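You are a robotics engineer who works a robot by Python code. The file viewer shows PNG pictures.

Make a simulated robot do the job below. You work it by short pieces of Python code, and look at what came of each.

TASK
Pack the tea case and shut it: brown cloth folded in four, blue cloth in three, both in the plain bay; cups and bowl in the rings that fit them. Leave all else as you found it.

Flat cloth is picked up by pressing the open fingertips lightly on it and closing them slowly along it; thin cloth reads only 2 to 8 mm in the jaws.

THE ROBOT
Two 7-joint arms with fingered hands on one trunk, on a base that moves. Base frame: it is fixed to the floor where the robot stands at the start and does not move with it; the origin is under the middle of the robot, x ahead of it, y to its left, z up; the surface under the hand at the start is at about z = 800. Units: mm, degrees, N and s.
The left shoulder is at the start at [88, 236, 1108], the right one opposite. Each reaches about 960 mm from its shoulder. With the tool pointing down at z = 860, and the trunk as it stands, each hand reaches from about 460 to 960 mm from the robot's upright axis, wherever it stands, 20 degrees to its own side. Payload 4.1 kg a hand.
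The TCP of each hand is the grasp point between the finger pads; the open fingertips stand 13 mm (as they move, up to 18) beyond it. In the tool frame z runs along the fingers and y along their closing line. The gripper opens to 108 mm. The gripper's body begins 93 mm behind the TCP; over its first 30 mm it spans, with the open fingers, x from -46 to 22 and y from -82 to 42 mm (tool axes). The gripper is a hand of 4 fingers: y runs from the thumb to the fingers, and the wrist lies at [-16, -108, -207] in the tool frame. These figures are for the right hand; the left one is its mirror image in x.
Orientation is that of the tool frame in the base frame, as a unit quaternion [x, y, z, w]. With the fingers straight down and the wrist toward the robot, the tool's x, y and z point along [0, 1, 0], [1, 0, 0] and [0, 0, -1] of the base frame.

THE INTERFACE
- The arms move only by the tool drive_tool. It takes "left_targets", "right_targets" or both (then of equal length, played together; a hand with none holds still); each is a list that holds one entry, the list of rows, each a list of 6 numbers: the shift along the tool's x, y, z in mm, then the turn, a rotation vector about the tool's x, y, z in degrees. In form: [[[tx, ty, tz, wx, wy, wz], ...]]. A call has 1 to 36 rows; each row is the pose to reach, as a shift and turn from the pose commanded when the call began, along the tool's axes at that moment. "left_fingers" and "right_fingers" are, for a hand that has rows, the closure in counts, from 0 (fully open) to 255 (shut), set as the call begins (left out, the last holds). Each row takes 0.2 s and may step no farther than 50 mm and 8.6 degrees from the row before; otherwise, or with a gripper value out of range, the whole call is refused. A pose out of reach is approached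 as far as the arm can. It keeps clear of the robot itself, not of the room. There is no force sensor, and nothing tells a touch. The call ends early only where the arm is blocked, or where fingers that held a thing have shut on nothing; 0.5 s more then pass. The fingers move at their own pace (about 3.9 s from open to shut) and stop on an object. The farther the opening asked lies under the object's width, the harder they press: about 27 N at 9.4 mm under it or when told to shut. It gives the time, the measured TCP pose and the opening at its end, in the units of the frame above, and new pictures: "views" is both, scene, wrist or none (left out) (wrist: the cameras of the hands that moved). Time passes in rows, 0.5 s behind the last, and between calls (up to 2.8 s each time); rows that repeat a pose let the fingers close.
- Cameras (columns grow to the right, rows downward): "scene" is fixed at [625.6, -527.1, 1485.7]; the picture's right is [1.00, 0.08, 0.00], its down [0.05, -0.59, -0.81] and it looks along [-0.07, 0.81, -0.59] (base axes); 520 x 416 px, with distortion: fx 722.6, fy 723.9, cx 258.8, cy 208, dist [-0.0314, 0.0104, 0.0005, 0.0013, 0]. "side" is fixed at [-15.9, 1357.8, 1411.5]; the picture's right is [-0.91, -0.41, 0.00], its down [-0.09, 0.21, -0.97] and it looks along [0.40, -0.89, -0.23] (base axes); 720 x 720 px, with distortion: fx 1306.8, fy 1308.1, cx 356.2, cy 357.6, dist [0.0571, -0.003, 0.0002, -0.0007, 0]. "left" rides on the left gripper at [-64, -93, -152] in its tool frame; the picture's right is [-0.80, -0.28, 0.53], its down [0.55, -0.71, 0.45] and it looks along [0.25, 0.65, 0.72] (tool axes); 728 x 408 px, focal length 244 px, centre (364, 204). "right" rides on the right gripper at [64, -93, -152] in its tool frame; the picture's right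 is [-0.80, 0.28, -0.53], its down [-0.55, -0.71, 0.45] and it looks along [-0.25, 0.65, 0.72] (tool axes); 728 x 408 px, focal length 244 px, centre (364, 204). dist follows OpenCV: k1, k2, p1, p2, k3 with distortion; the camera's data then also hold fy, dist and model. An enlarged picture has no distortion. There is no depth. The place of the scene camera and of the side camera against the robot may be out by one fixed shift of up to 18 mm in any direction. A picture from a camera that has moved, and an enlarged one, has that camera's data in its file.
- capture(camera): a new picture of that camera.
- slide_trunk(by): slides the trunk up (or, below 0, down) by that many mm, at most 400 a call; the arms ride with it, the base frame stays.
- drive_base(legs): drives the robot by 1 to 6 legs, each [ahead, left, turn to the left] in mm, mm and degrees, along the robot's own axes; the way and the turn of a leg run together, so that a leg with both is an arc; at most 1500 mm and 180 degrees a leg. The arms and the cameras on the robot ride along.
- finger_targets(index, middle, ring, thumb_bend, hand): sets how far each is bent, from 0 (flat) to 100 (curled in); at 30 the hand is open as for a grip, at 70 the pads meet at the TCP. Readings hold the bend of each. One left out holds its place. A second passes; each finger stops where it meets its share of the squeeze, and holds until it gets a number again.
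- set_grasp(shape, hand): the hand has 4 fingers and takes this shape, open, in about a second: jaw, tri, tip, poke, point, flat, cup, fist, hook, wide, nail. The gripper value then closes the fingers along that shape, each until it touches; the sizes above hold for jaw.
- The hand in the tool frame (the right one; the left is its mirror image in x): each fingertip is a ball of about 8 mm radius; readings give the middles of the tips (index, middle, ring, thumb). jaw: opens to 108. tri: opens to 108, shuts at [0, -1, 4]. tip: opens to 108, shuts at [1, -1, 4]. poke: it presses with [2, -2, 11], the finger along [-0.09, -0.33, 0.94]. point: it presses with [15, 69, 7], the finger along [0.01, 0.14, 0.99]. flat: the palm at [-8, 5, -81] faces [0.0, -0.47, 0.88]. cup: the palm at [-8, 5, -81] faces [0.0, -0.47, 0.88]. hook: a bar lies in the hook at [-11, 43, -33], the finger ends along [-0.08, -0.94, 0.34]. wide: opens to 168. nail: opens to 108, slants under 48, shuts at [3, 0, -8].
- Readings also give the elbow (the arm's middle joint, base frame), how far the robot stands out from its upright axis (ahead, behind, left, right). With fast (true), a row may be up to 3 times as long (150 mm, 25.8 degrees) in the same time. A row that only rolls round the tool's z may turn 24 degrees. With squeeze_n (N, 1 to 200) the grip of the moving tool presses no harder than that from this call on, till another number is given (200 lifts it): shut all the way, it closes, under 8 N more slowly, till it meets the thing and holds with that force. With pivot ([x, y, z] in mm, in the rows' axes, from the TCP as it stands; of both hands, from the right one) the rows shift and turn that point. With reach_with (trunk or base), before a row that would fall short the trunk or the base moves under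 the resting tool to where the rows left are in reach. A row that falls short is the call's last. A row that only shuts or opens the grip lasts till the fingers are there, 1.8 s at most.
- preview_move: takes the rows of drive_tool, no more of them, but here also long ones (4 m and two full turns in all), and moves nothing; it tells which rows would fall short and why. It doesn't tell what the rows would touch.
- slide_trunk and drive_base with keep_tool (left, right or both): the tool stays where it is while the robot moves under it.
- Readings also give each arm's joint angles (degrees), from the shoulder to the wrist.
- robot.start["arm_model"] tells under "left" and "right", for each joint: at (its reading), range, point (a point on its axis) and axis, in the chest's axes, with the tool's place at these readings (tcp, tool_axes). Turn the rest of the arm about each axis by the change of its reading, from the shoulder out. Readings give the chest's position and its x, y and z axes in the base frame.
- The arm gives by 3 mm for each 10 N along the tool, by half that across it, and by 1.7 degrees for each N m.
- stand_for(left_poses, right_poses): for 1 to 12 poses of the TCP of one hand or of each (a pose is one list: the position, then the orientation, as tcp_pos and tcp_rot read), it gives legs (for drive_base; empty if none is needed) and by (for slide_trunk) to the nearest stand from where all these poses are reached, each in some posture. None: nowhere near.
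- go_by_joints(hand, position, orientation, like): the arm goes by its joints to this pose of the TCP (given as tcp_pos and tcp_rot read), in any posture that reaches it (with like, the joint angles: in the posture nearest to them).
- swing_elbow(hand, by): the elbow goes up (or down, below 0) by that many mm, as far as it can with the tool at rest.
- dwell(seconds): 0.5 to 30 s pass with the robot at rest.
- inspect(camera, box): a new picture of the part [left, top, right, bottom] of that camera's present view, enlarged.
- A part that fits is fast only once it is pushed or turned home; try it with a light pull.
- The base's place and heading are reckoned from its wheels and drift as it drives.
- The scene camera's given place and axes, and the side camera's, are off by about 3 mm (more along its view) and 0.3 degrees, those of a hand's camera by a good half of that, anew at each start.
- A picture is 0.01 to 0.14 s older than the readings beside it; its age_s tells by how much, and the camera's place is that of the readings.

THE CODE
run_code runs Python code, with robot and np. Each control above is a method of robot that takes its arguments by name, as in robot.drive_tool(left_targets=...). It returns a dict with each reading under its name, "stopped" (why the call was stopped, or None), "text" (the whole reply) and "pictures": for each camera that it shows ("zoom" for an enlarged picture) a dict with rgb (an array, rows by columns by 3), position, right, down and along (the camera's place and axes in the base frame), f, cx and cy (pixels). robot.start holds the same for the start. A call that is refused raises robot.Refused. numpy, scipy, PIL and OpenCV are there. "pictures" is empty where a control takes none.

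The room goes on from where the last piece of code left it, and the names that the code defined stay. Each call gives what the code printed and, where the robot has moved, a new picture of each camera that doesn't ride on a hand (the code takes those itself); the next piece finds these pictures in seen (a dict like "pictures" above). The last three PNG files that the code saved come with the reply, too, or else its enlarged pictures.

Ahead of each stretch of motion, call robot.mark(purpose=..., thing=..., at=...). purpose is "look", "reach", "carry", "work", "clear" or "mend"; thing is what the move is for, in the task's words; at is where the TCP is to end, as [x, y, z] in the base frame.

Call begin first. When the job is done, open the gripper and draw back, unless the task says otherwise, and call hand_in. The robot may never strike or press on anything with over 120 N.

Request:
begin()

```text
The code runs in /workdir/runs/start0.
clock: 0.0
left_tcp_pos: [597.9, 312.7, 1063.8]
left_tcp_rot: [0.706, 0.708, -0.001, -0.001]
left_grip_width: 107.6
left_shape: jaw
left_bend: [30.0, 30.0, 30.0, 30.0]
left_fingertips: [[-9.3, 60.7, 3.8], [9.9, 62.4, 4.4], [26.8, 61.7, -0.4], [7.6, -60.7, 2.0]]
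left_joint angles: [56.3, 71.1, -24.9, 126.2, 69.6, -97.4, 57.9]
left_elbow: [301.0, 556.0, 1094.0]
right_tcp_pos: [488.2, -203.7, 1114.1]
right_tcp_rot: [0.707, 0.707, -0.001, -0.001]
right_grip_width: 107.9
right_shape: jaw
right_bend: [30.0, 30.0, 30.0, 30.0]
right_fingertips: [[9.2, 61.2, 4.1], [-10.3, 62.2, 4.1], [-28.0, 61.6, -0.1], [-7.2, -60.1, 2.2]]
right_joint angles: [87.3, 75.6, -43.4, 121.0, -94.5, 97.6, -115.6]
right_elbow: [312.0, -530.0, 1223.0]
trunk travel left (down, up): [-605.0, 335.0]
robot x, y, heading: [0.9, 3.6, -0.1]
stands out: [680.0, 290.0, 640.0, 600.0]
chest position: [4.1, 0.3, 1098.0]
chest axes: [[1.0, 0.0, -0.0037], [0.0, 1.0, -0.0003], [0.0037, 0.0003, 1.0]]
at 0 s; pictures: scene, side
```

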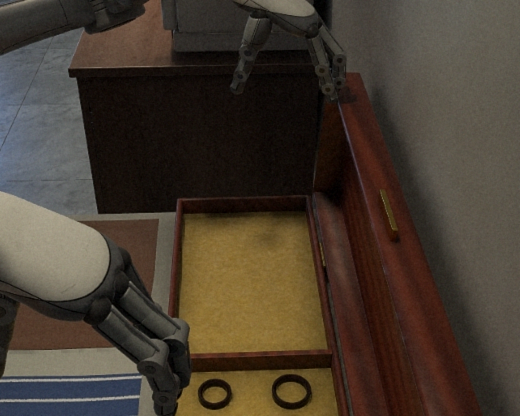

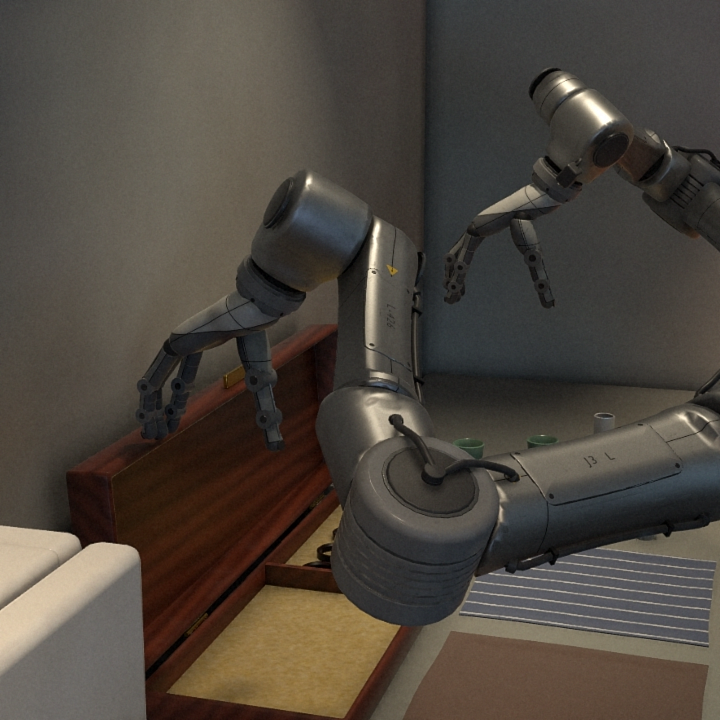

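```python
import numpy as np, cv2, json
from PIL import Image
print(robot.start.keys())
print(robot.start['arm_model'])
def save(p, name, s=1):
    im=Image.fromarray(p['rgb'])
    if s!=1: im=im.resize((int(im.width*s),int(im.height*s)),Image.LANCZOS)
    im.save(name)
L=robot.capture(camera='left'); R=robot.capture(camera='right')
print(L['text'])
for k,v in L['pictures']['left'].items():
    if k!='rgb': print(k,v)
for k,v in R['pictures']['right'].items():
    if k!='rgb': print(k,v)
L0=L['pictures']['left'];R0=R['pictures']['right']
save(L0,'l0.png',2); save(R0,'r0.png',2)
```

```text
dict_keys(['stopped', 'text', 'clock', 'left_tcp_pos', 'left_tcp_rot', 'left_grip_width', 'left_shape', 'left_bend', 'left_fingertips', 'left_joint angles', 'left_elbow', 'right_tcp_pos', 'right_tcp_rot', 'right_grip_width', 'right_shape', 'right_bend', 'right_fingertips', 'right_joint angles', 'right_elbow', 'trunk travel left (down, up)', 'robot x, y, heading', 'stands out', 'chest position', 'chest axes', 'pictures', 'arm_model'])
{'left': {'at': [56.31, 71.11, -24.91, 126.25, 69.55, -97.41, 57.94], 'range': [[-66.0, 170.0], [-23.0, 147.0], [-147.0, 147.0], [2.0, 144.0], [-164.0, 164.0], [-115.0, 115.0], [-172.0, 172.0]], 'point': [[66.0, 165.4, 0.6], [84.0, 236.1, 9.9], [140.4, 335.9, 1.7], [296.5, 555.9, -2.5], [359.8, 481.8, 48.9], [480.6, 328.0, 176.9], [514.0, 328.1, 133.2]], 'axis': [[0.0011, -0.9553, -0.2958], [0.5518, -0.2461, 0.7969], [-0.4903, -0.8686, 0.0712], [0.3794, -0.2863, -0.8798], [-0.3429, 0.8397, -0.4211], [-0.6727, -0.5324, -0.5139], [-0.6061, -0.002, 0.7954]], 'slides': [False, False, False, False, False, False, False], 'tcp': [590.0, 312.2, -29.4], 'tool_axes': [[-0.0027, 1.0, 0.0005], [1.0, 0.0027, 0.0053], [0.0053, 0.0006, -1.0]]}, 'right': {'at': [87.27, 75.6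, -43.38, 120.96, -94.49, 97.58, -115.6], 'range': [[-66.0, 170.0], [-23.0, 147.0], [-147.0, 147.0], [2.0, 144.0], [-164.0, 164.0], [-115.0, 115.0], [-172.0, 172.0]], 'point': [[66.0, -165.9, 0.5], [87.6, -233.4, 20.4], [147.6, -327.7, 46.7], [307.1, -530.5, 126.0], [358.8, -449.3, 179.9], [370.5, -220.5, 226.1], [403.8, -220.5, 182.4]], 'axis': [[-0.0011, -0.9554, 0.2953], [-0.0441, -0.2949, -0.9545], [0.5224, -0.8212, 0.2296], [-0.5886, -0.1525, 0.7939], [0.2603, 0.894, 0.3647], [-0.7169, 0.432, -0.5472], [0.6067, 0.0001, -0.7949]], 'slides': [False, False, False, False, False, False, False], 'tcp': [480.0, -204.3, 19.8], 'tool_axes': [[-0.0001, 1.0, 0.0], [1.0, 0.0001, 0.0062], [0.0062, 0.0, -1.0]]}}
taken
position [ 506.2  248.  1215.7]
right [-0.2822 -0.7987 -0.5314]
down [-0.7075  0.5474 -0.447 ]
along [ 0.6479  0.2498 -0.7196]
f 244.5
cx 364.0
cy 204.0
age_s 0.034
position [ 396.3 -139.4 1265.8]
right [ 0.2829 -0.7974  0.533 ]
down [-0.7063 -0.5492 -0.4467]
along [ 0.6489 -0.2501 -0.7186]
f 244.5
cx 364.0
cy 204.0
age_s 0.021
at 0 s; pictures: l0.png, r0.png
```

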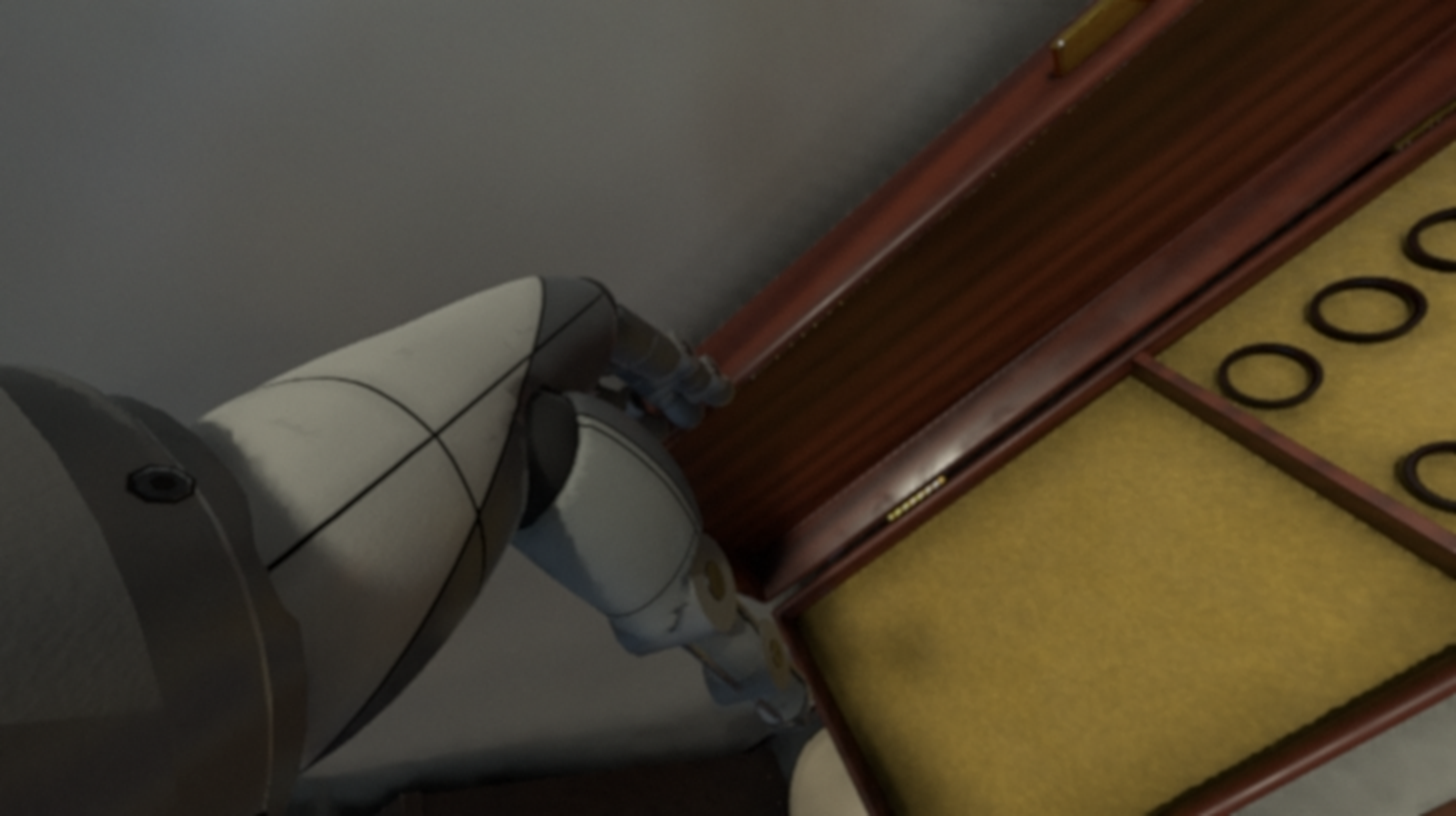

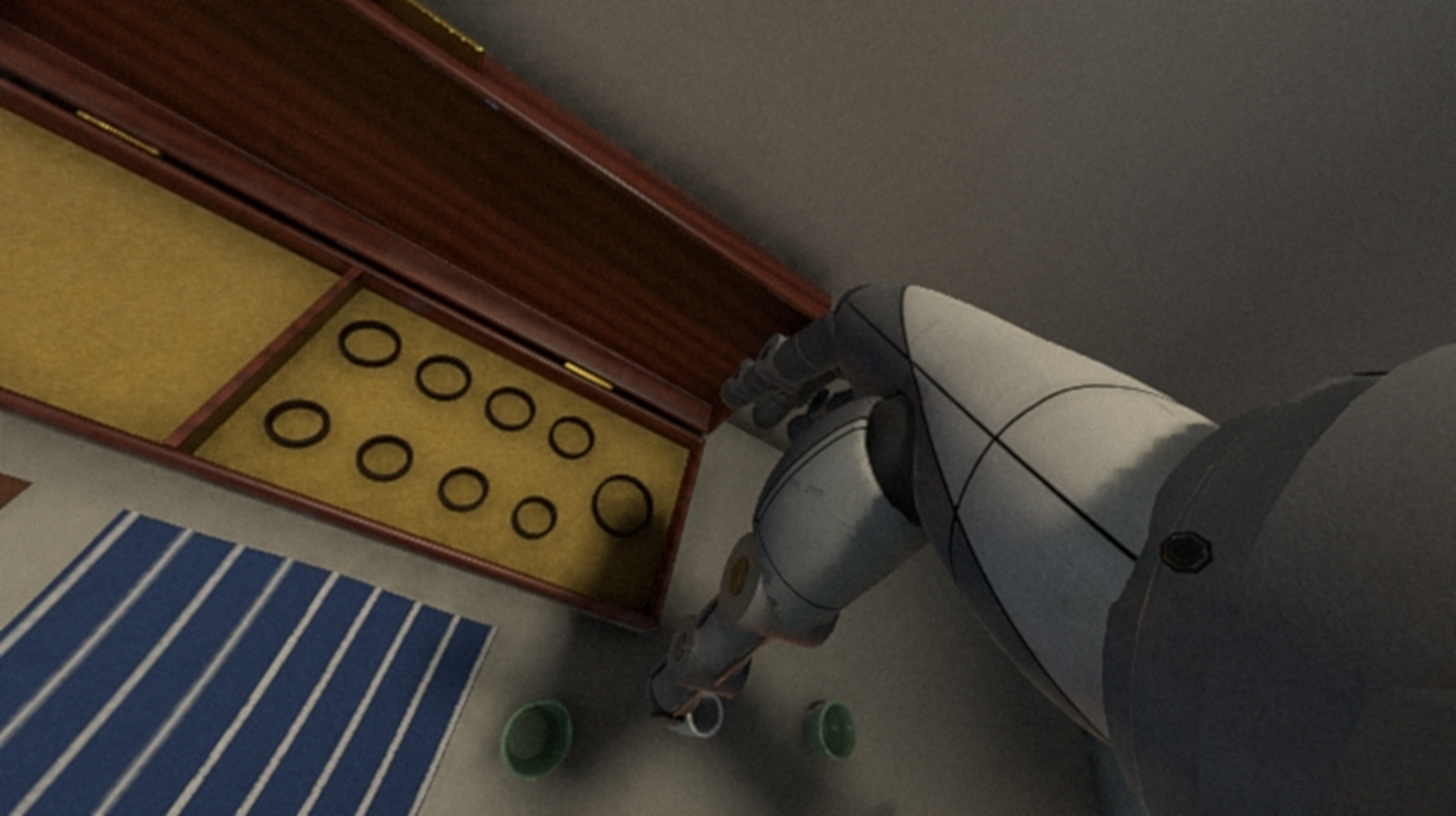

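```python
S=robot.capture(camera='scene')['pictures']['scene']; D=robot.capture(camera='side')['pictures']['side']
for k,v in S.items():
    if k!='rgb': print(k,v)
for k,v in D.items():
    if k!='rgb': print(k,v)
save(S,'s0.png',2.5)
z=robot.inspect(camera='side',box=[400,360,720,680])['pictures']['zoom']
print({k:v for k,v in z.items() if k!='rgb'}, z['rgb'].shape)
save(z,'z1.png')
z2=robot.inspect(camera='right',box=[200,280,480,408])['pictures']['zoom']
save(z2,'z2.png')
print({k:v for k,v in z2.items() if k!='rgb'}, z2['rgb'].shape)
```

```text
position [ 625.6 -527.1 1485.7]
right [0.9966 0.0823 0.    ]
down [ 0.0483 -0.5852 -0.8094]
along [-0.0666  0.8067 -0.5872]
f 722.6
cx 258.8
cy 208.0
fy 723.9
dist [-0.0314  0.0104  0.0005  0.0013  0.    ]
model radial
age_s 0.113
position [ -15.9 1357.8 1411.5]
right [-0.913  -0.4081  0.    ]
down [-0.0929  0.2079 -0.9737]
along [ 0.3973 -0.889  -0.2277]
f 1306.8
cx 356.2
cy 357.6
fy 1308.1
dist [ 0.0571 -0.003   0.0002 -0.0007  0.    ]
model radial
age_s 0.118
{'position': array([ -15.9, 1357.8, 1411.5]), 'right': array([-0.913 , -0.4081,  0.    ]), 'down': array([-0.0929,  0.2079, -0.9737]), 'along': array([ 0.3973, -0.889 , -0.2277]), 'f': 2952.1, 'cx': -98.9, 'cy': -5.2, 'age_s': 0.118} (720, 720, 3)
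{'position': array([ 396.3, -139.4, 1265.8]), 'right': array([ 0.2829, -0.7974,  0.533 ]), 'down': array([-0.7063, -0.5492, -0.4467]), 'along': array([ 0.6489, -0.2501, -0.7186]), 'f': 635.7, 'cx': 426.4, 'cy': -122.4, 'age_s': 0.021} (408, 728, 3)
at 0 s; pictures: s0.png, z1.png, z2.png
```

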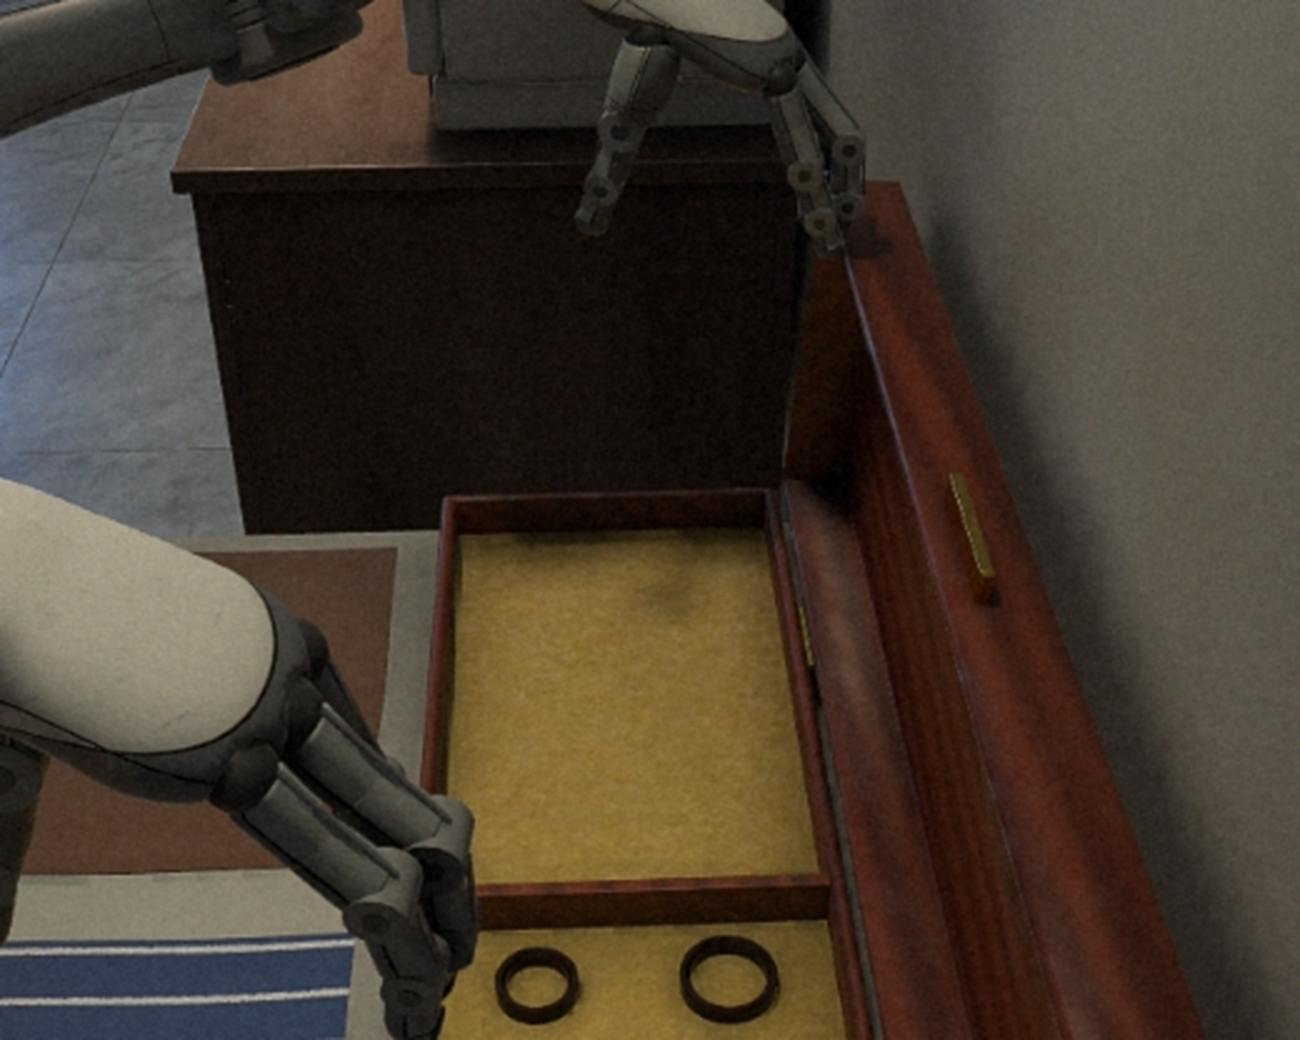

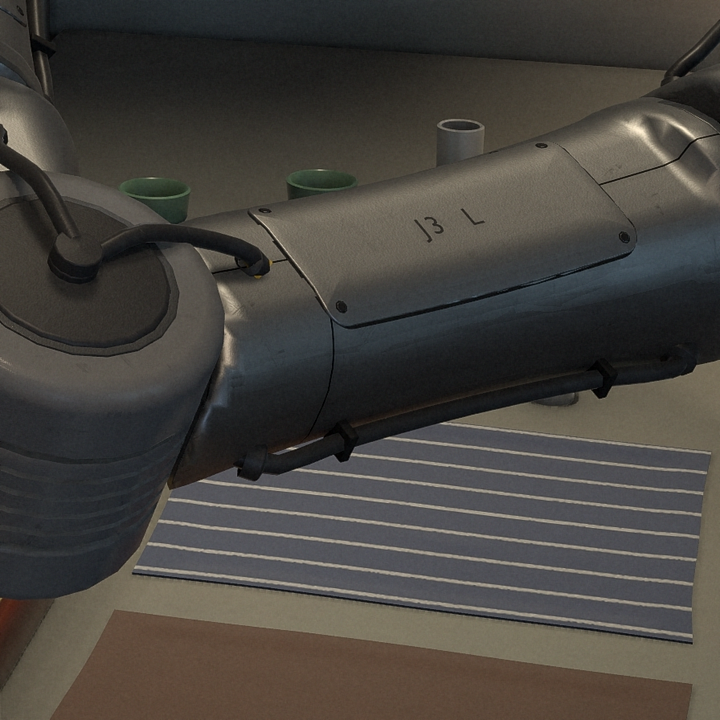

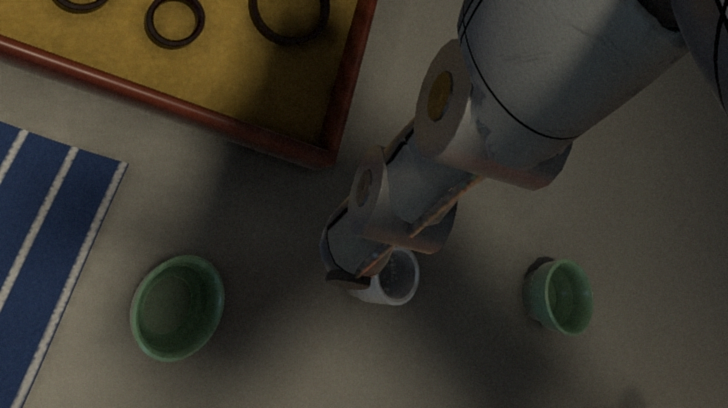

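```python
from scipy.spatial.transform import Rotation as Rot
def ray(p,u,v):
    f=p['f']; fy=p.get('fy',f)
    if 'dist' in p and p['dist'] is not None:
        K=np.array([[f,0,p['cx']],[0,fy,p['cy']],[0,0,1.]])
        xy=cv2.undistortPoints(np.array([[[u,v]]],float),K,np.array(p['dist'],float))[0,0]
    else: xy=((u-p['cx'])/f,(v-p['cy'])/fy)
    d=np.array(p['along'])+xy[0]*np.array(p['right'])+xy[1]*np.array(p['down'])
    return np.array(p['position'],float), d/np.linalg.norm(d)
def bp(p,u,v,z):
    o,d=ray(p,u,v); return o+d*(z-o[2])/d[2]
def proj(p,X):
    X=np.atleast_2d(np.array(X,float))-np.array(p['position'])
    c=np.stack([X@np.array(p['right']),X@np.array(p['down']),X@np.array(p['along'])],1)
    x=c[:,0]/c[:,2]; y=c[:,1]/c[:,2]
    if 'dist' in p and p['dist'] is not None:
        k1,k2,p1,p2,k3=p['dist']; r2=x*x+y*y; rad=1+k1*r2+k2*r2*r2+k3*r2**3
        x,y=x*rad+2*p1*x*y+p2*(r2+2*x*x), y*rad+p1*(r2+2*y*y)+2*p2*x*y
    return np.stack([p['f']*x+p['cx'],p.get('fy',p['f'])*y+p['cy']],1)
def tri(*obs):
    A=np.zeros((3,3));b=np.zeros(3);rs=[]
    for p,u,v in obs:
        o,d=ray(p,u,v); M=np.eye(3)-np.outer(d,d); A+=M;b+=M@o; rs.append((o,M))
    X=np.linalg.solve(A,b)
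    return X.round(1),[round(float(np.linalg.norm(M@(X-o))),1) for o,M in rs]
def ortho(p,z,x0,x1,y0,y1,s=1.5,grid=50,gain=1.5):
    # top view: up = +x, left = +y
    xs=np.arange(x1,x0,-1/s); ys=np.arange(y1,y0,-1/s)
    X,Y=np.meshgrid(xs,ys,indexing='ij')
    P=np.stack([X.ravel(),Y.ravel(),np.full(X.size,z)],1)
    uv=proj(p,P); dep=(P-np.array(p['position']))@np.array(p['along'])
    uv[dep<=1]=-100
    im=cv2.remap(p['rgb'],uv[:,0].reshape(X.shape).astype(np.float32),uv[:,1].reshape(X.shape).astype(np.float32),cv2.INTER_CUBIC)
    im=np.clip(im.astype(float)*gain,0,255).astype(np.uint8)
    if grid:
        ov=im.copy()
        for x in np.arange(np.ceil(x0/grid)*grid,x1,grid):
            r=int(round((x1-x)*s)); cv2.line(ov,(0,r),(im.shape[1],r),(255,255,255),1); cv2.putText(im,str(int(x)),(2,r-2),0,0.4,(255,255,0),1);cv2.putText(ov,str(int(x)),(2,r-2),0,0.4,(255,255,0),1)
        for y in np.arange(np.ceil(y0/grid)*grid,y1,grid):
            c=int(round((y1-y)*s)); cv2.line(ov,(c,0),(c,im.shape[0]),(255,255,255),1); cv2.putText(im,str(int(y)),(c+2,12),0,0.4,(255,255,0),1);cv2.putText(ov,str(int(y)),(c+2,12),0,0.4,(255,255,0),1)
        im=cv2.addWeighted(im,0.78,ov,0.22,0)
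    return im
def sv(im,name): Image.fromarray(im).save(name)
sv(ortho(R0,800,50,850,-700,500,1.2),'o1.png')
sv(ortho(S,800,50,850,-700,500,1.2),'o2.png')
sv(ortho(D,800,50,850,-700,500,1.2),'o3.png')
print('divider back top', tri((L0,1140/2,358/2),(R0,358/2,271/2),(S,828/2.5,878/2.5)))
print('ring back1', tri((L0,1270/2,376/2),(R0,369/2,343/2),(S,730/2.5,979/2.5)))
print('ring front1', tri((R0,297/2,423/2),(S,537/2.5,985/2.5)))
print('blue corner', tri((R0,127/2,510/2),(S,354/2.5,933/2.5),(z,132,574)))
```

```text
divider back top (array([667.8,  82.6, 834.1]), [3.5, 3.4, 4.9])
ring back1 (array([623.3,  35.8, 814.2]), [3.0, 2.7, 5.3])
ring front1 (array([532.1,  17.6, 824.6]), [3.7, 3.7])
blue corner (array([438.4,  58.9, 796.4]), [7.3, 6.9, 2.7])
at 0 s; pictures: o1.png, o2.png, o3.png
```

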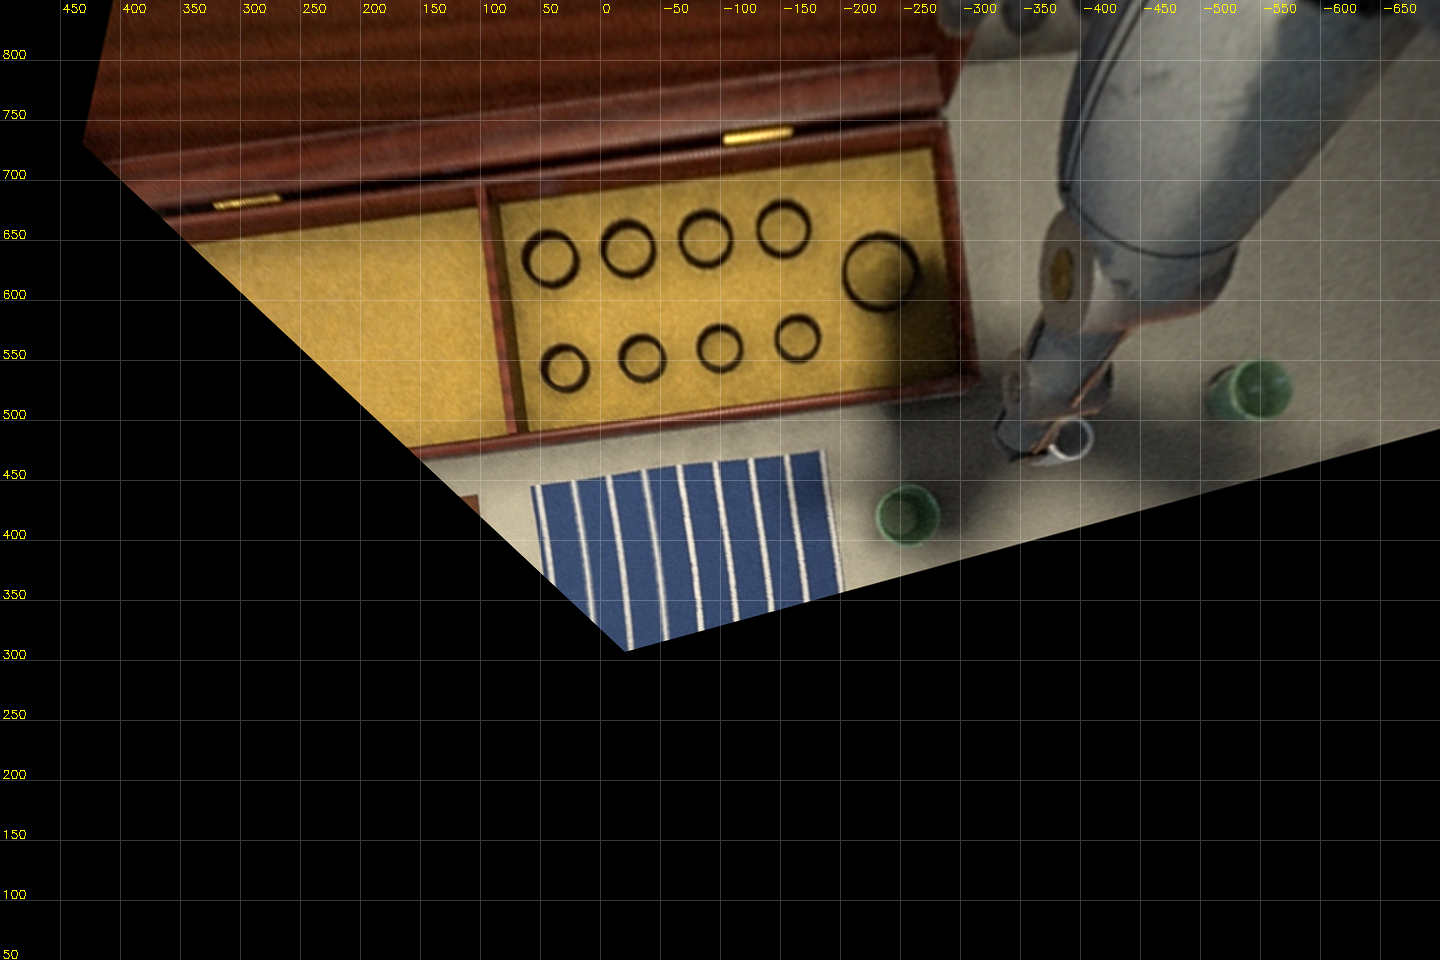

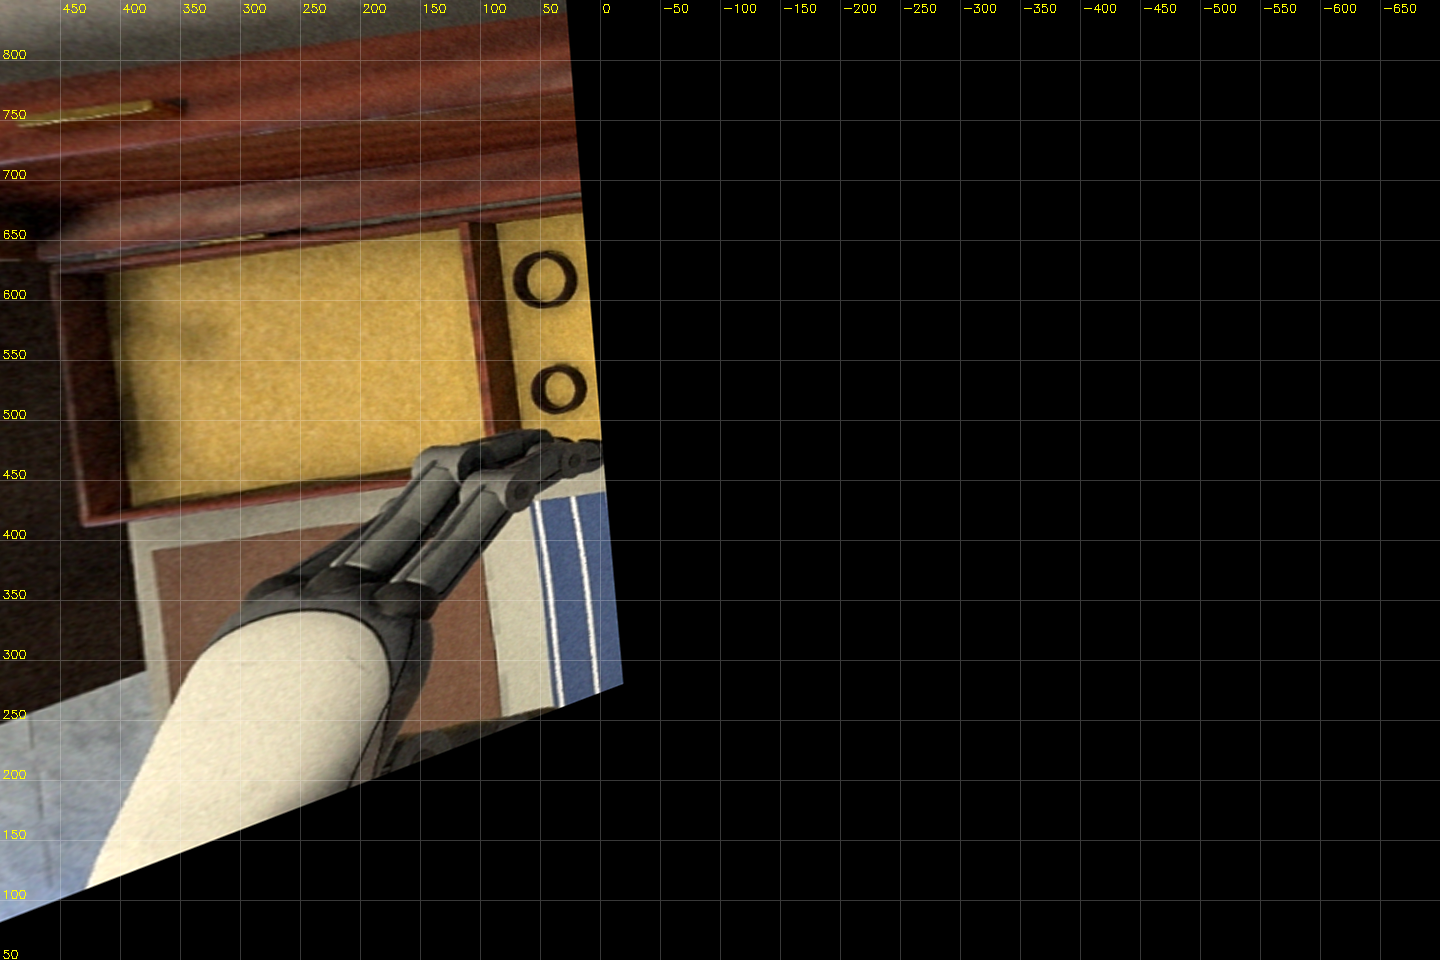

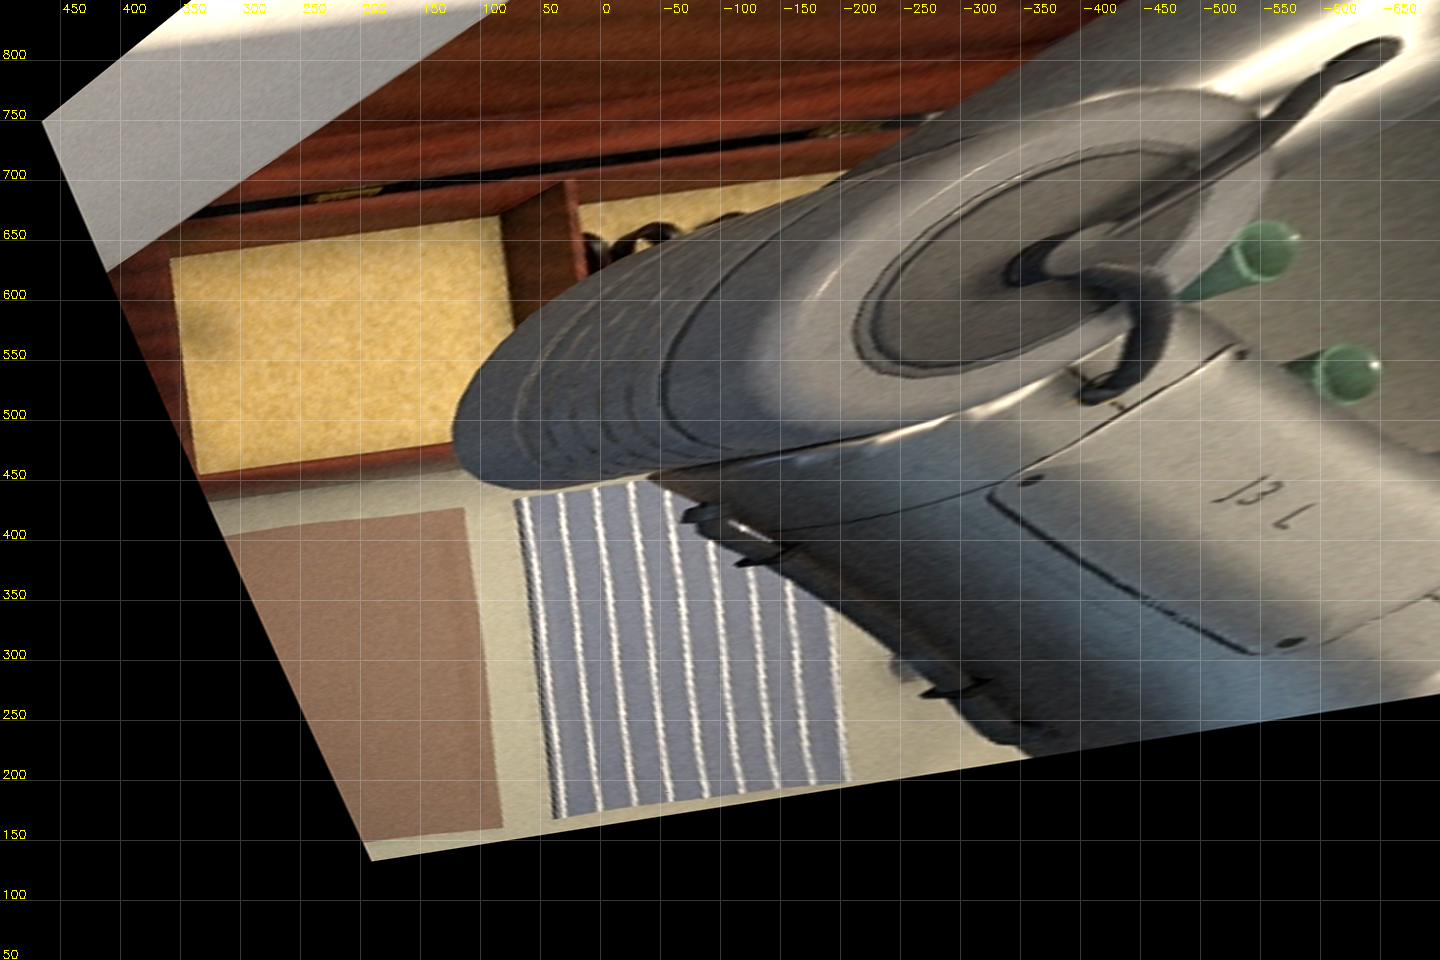

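```python
TH=np.radians(7.0)
def W(u,v,z): return np.array([u*np.cos(TH)-v*np.sin(TH),u*np.sin(TH)+v*np.cos(TH),z])
def T(X):
    X=np.array(X,float); return np.array([X[0]*np.cos(TH)+X[1]*np.sin(TH),-X[0]*np.sin(TH)+X[1]*np.cos(TH),X[2]])
R_DOWN=np.array([[0,1,0],[1,0,0],[0,0,-1.]]).T
def ori(yaw=0,pitch=0,roll=0):
    # yaw about z rel. to table; pitch>0: fingers point forward (away from the robot); roll about forward axis
    return Rot.from_euler('z',np.degrees(TH)+yaw,degrees=True)*Rot.from_euler('y',-pitch,degrees=True)*Rot.from_euler('x',roll,degrees=True)*Rot.from_matrix(R_DOWN)
def pose(u,v,z,yaw=0,pitch=0,roll=0): return list(W(u,v,z))+list(ori(yaw,pitch,roll).as_quat())
for nm,(x,y) in dict(brFL=(393,373),brFR=(426,105),brNR=(160,75),blFL=(446,58),blFR=(475,-187)).items(): print(nm,T([x,y,800]).round())
r=robot.stand_for(left_poses=[pose(190,300,812),pose(420,300,812),pose(195,-15,812),pose(420,-15,812),pose(600,270,830)],
                  right_poses=[pose(190,75,812),pose(420,75,812),pose(195,-220,812),pose(420,-220,812),pose(600,50,830)])
print(r['text'])
r=robot.stand_for(left_poses=[pose(190,300,812),pose(420,300,812),pose(195,-15,812),pose(420,-15,812)],
                  right_poses=[pose(190,75,812),pose(420,75,812),pose(195,-220,812),pose(420,-220,812)])
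print(r['text'])
z3=robot.inspect(camera='side',box=[600,520,720,720])['pictures']['zoom']; save(z3,'z3.png',1.4)
z4=robot.inspect(camera='side',box=[420,560,580,720])['pictures']['zoom']; save(z4,'z4.png',1.4)
z5=robot.inspect(camera='side',box=[40,300,400,720])['pictures']['zoom']; save(z5,'z5.png',1.4)
```

```text
brFL [436. 322. 800.]
brFR [436.  52. 800.]
brNR [168.  55. 800.]
blFL [450.   3. 800.]
blFR [ 449. -243.  800.]
legs: []
by: 200.0
legs: []
by: 200.0
at 0 s; pictures: scene, side, z3.png, z4.png, z5.png
```

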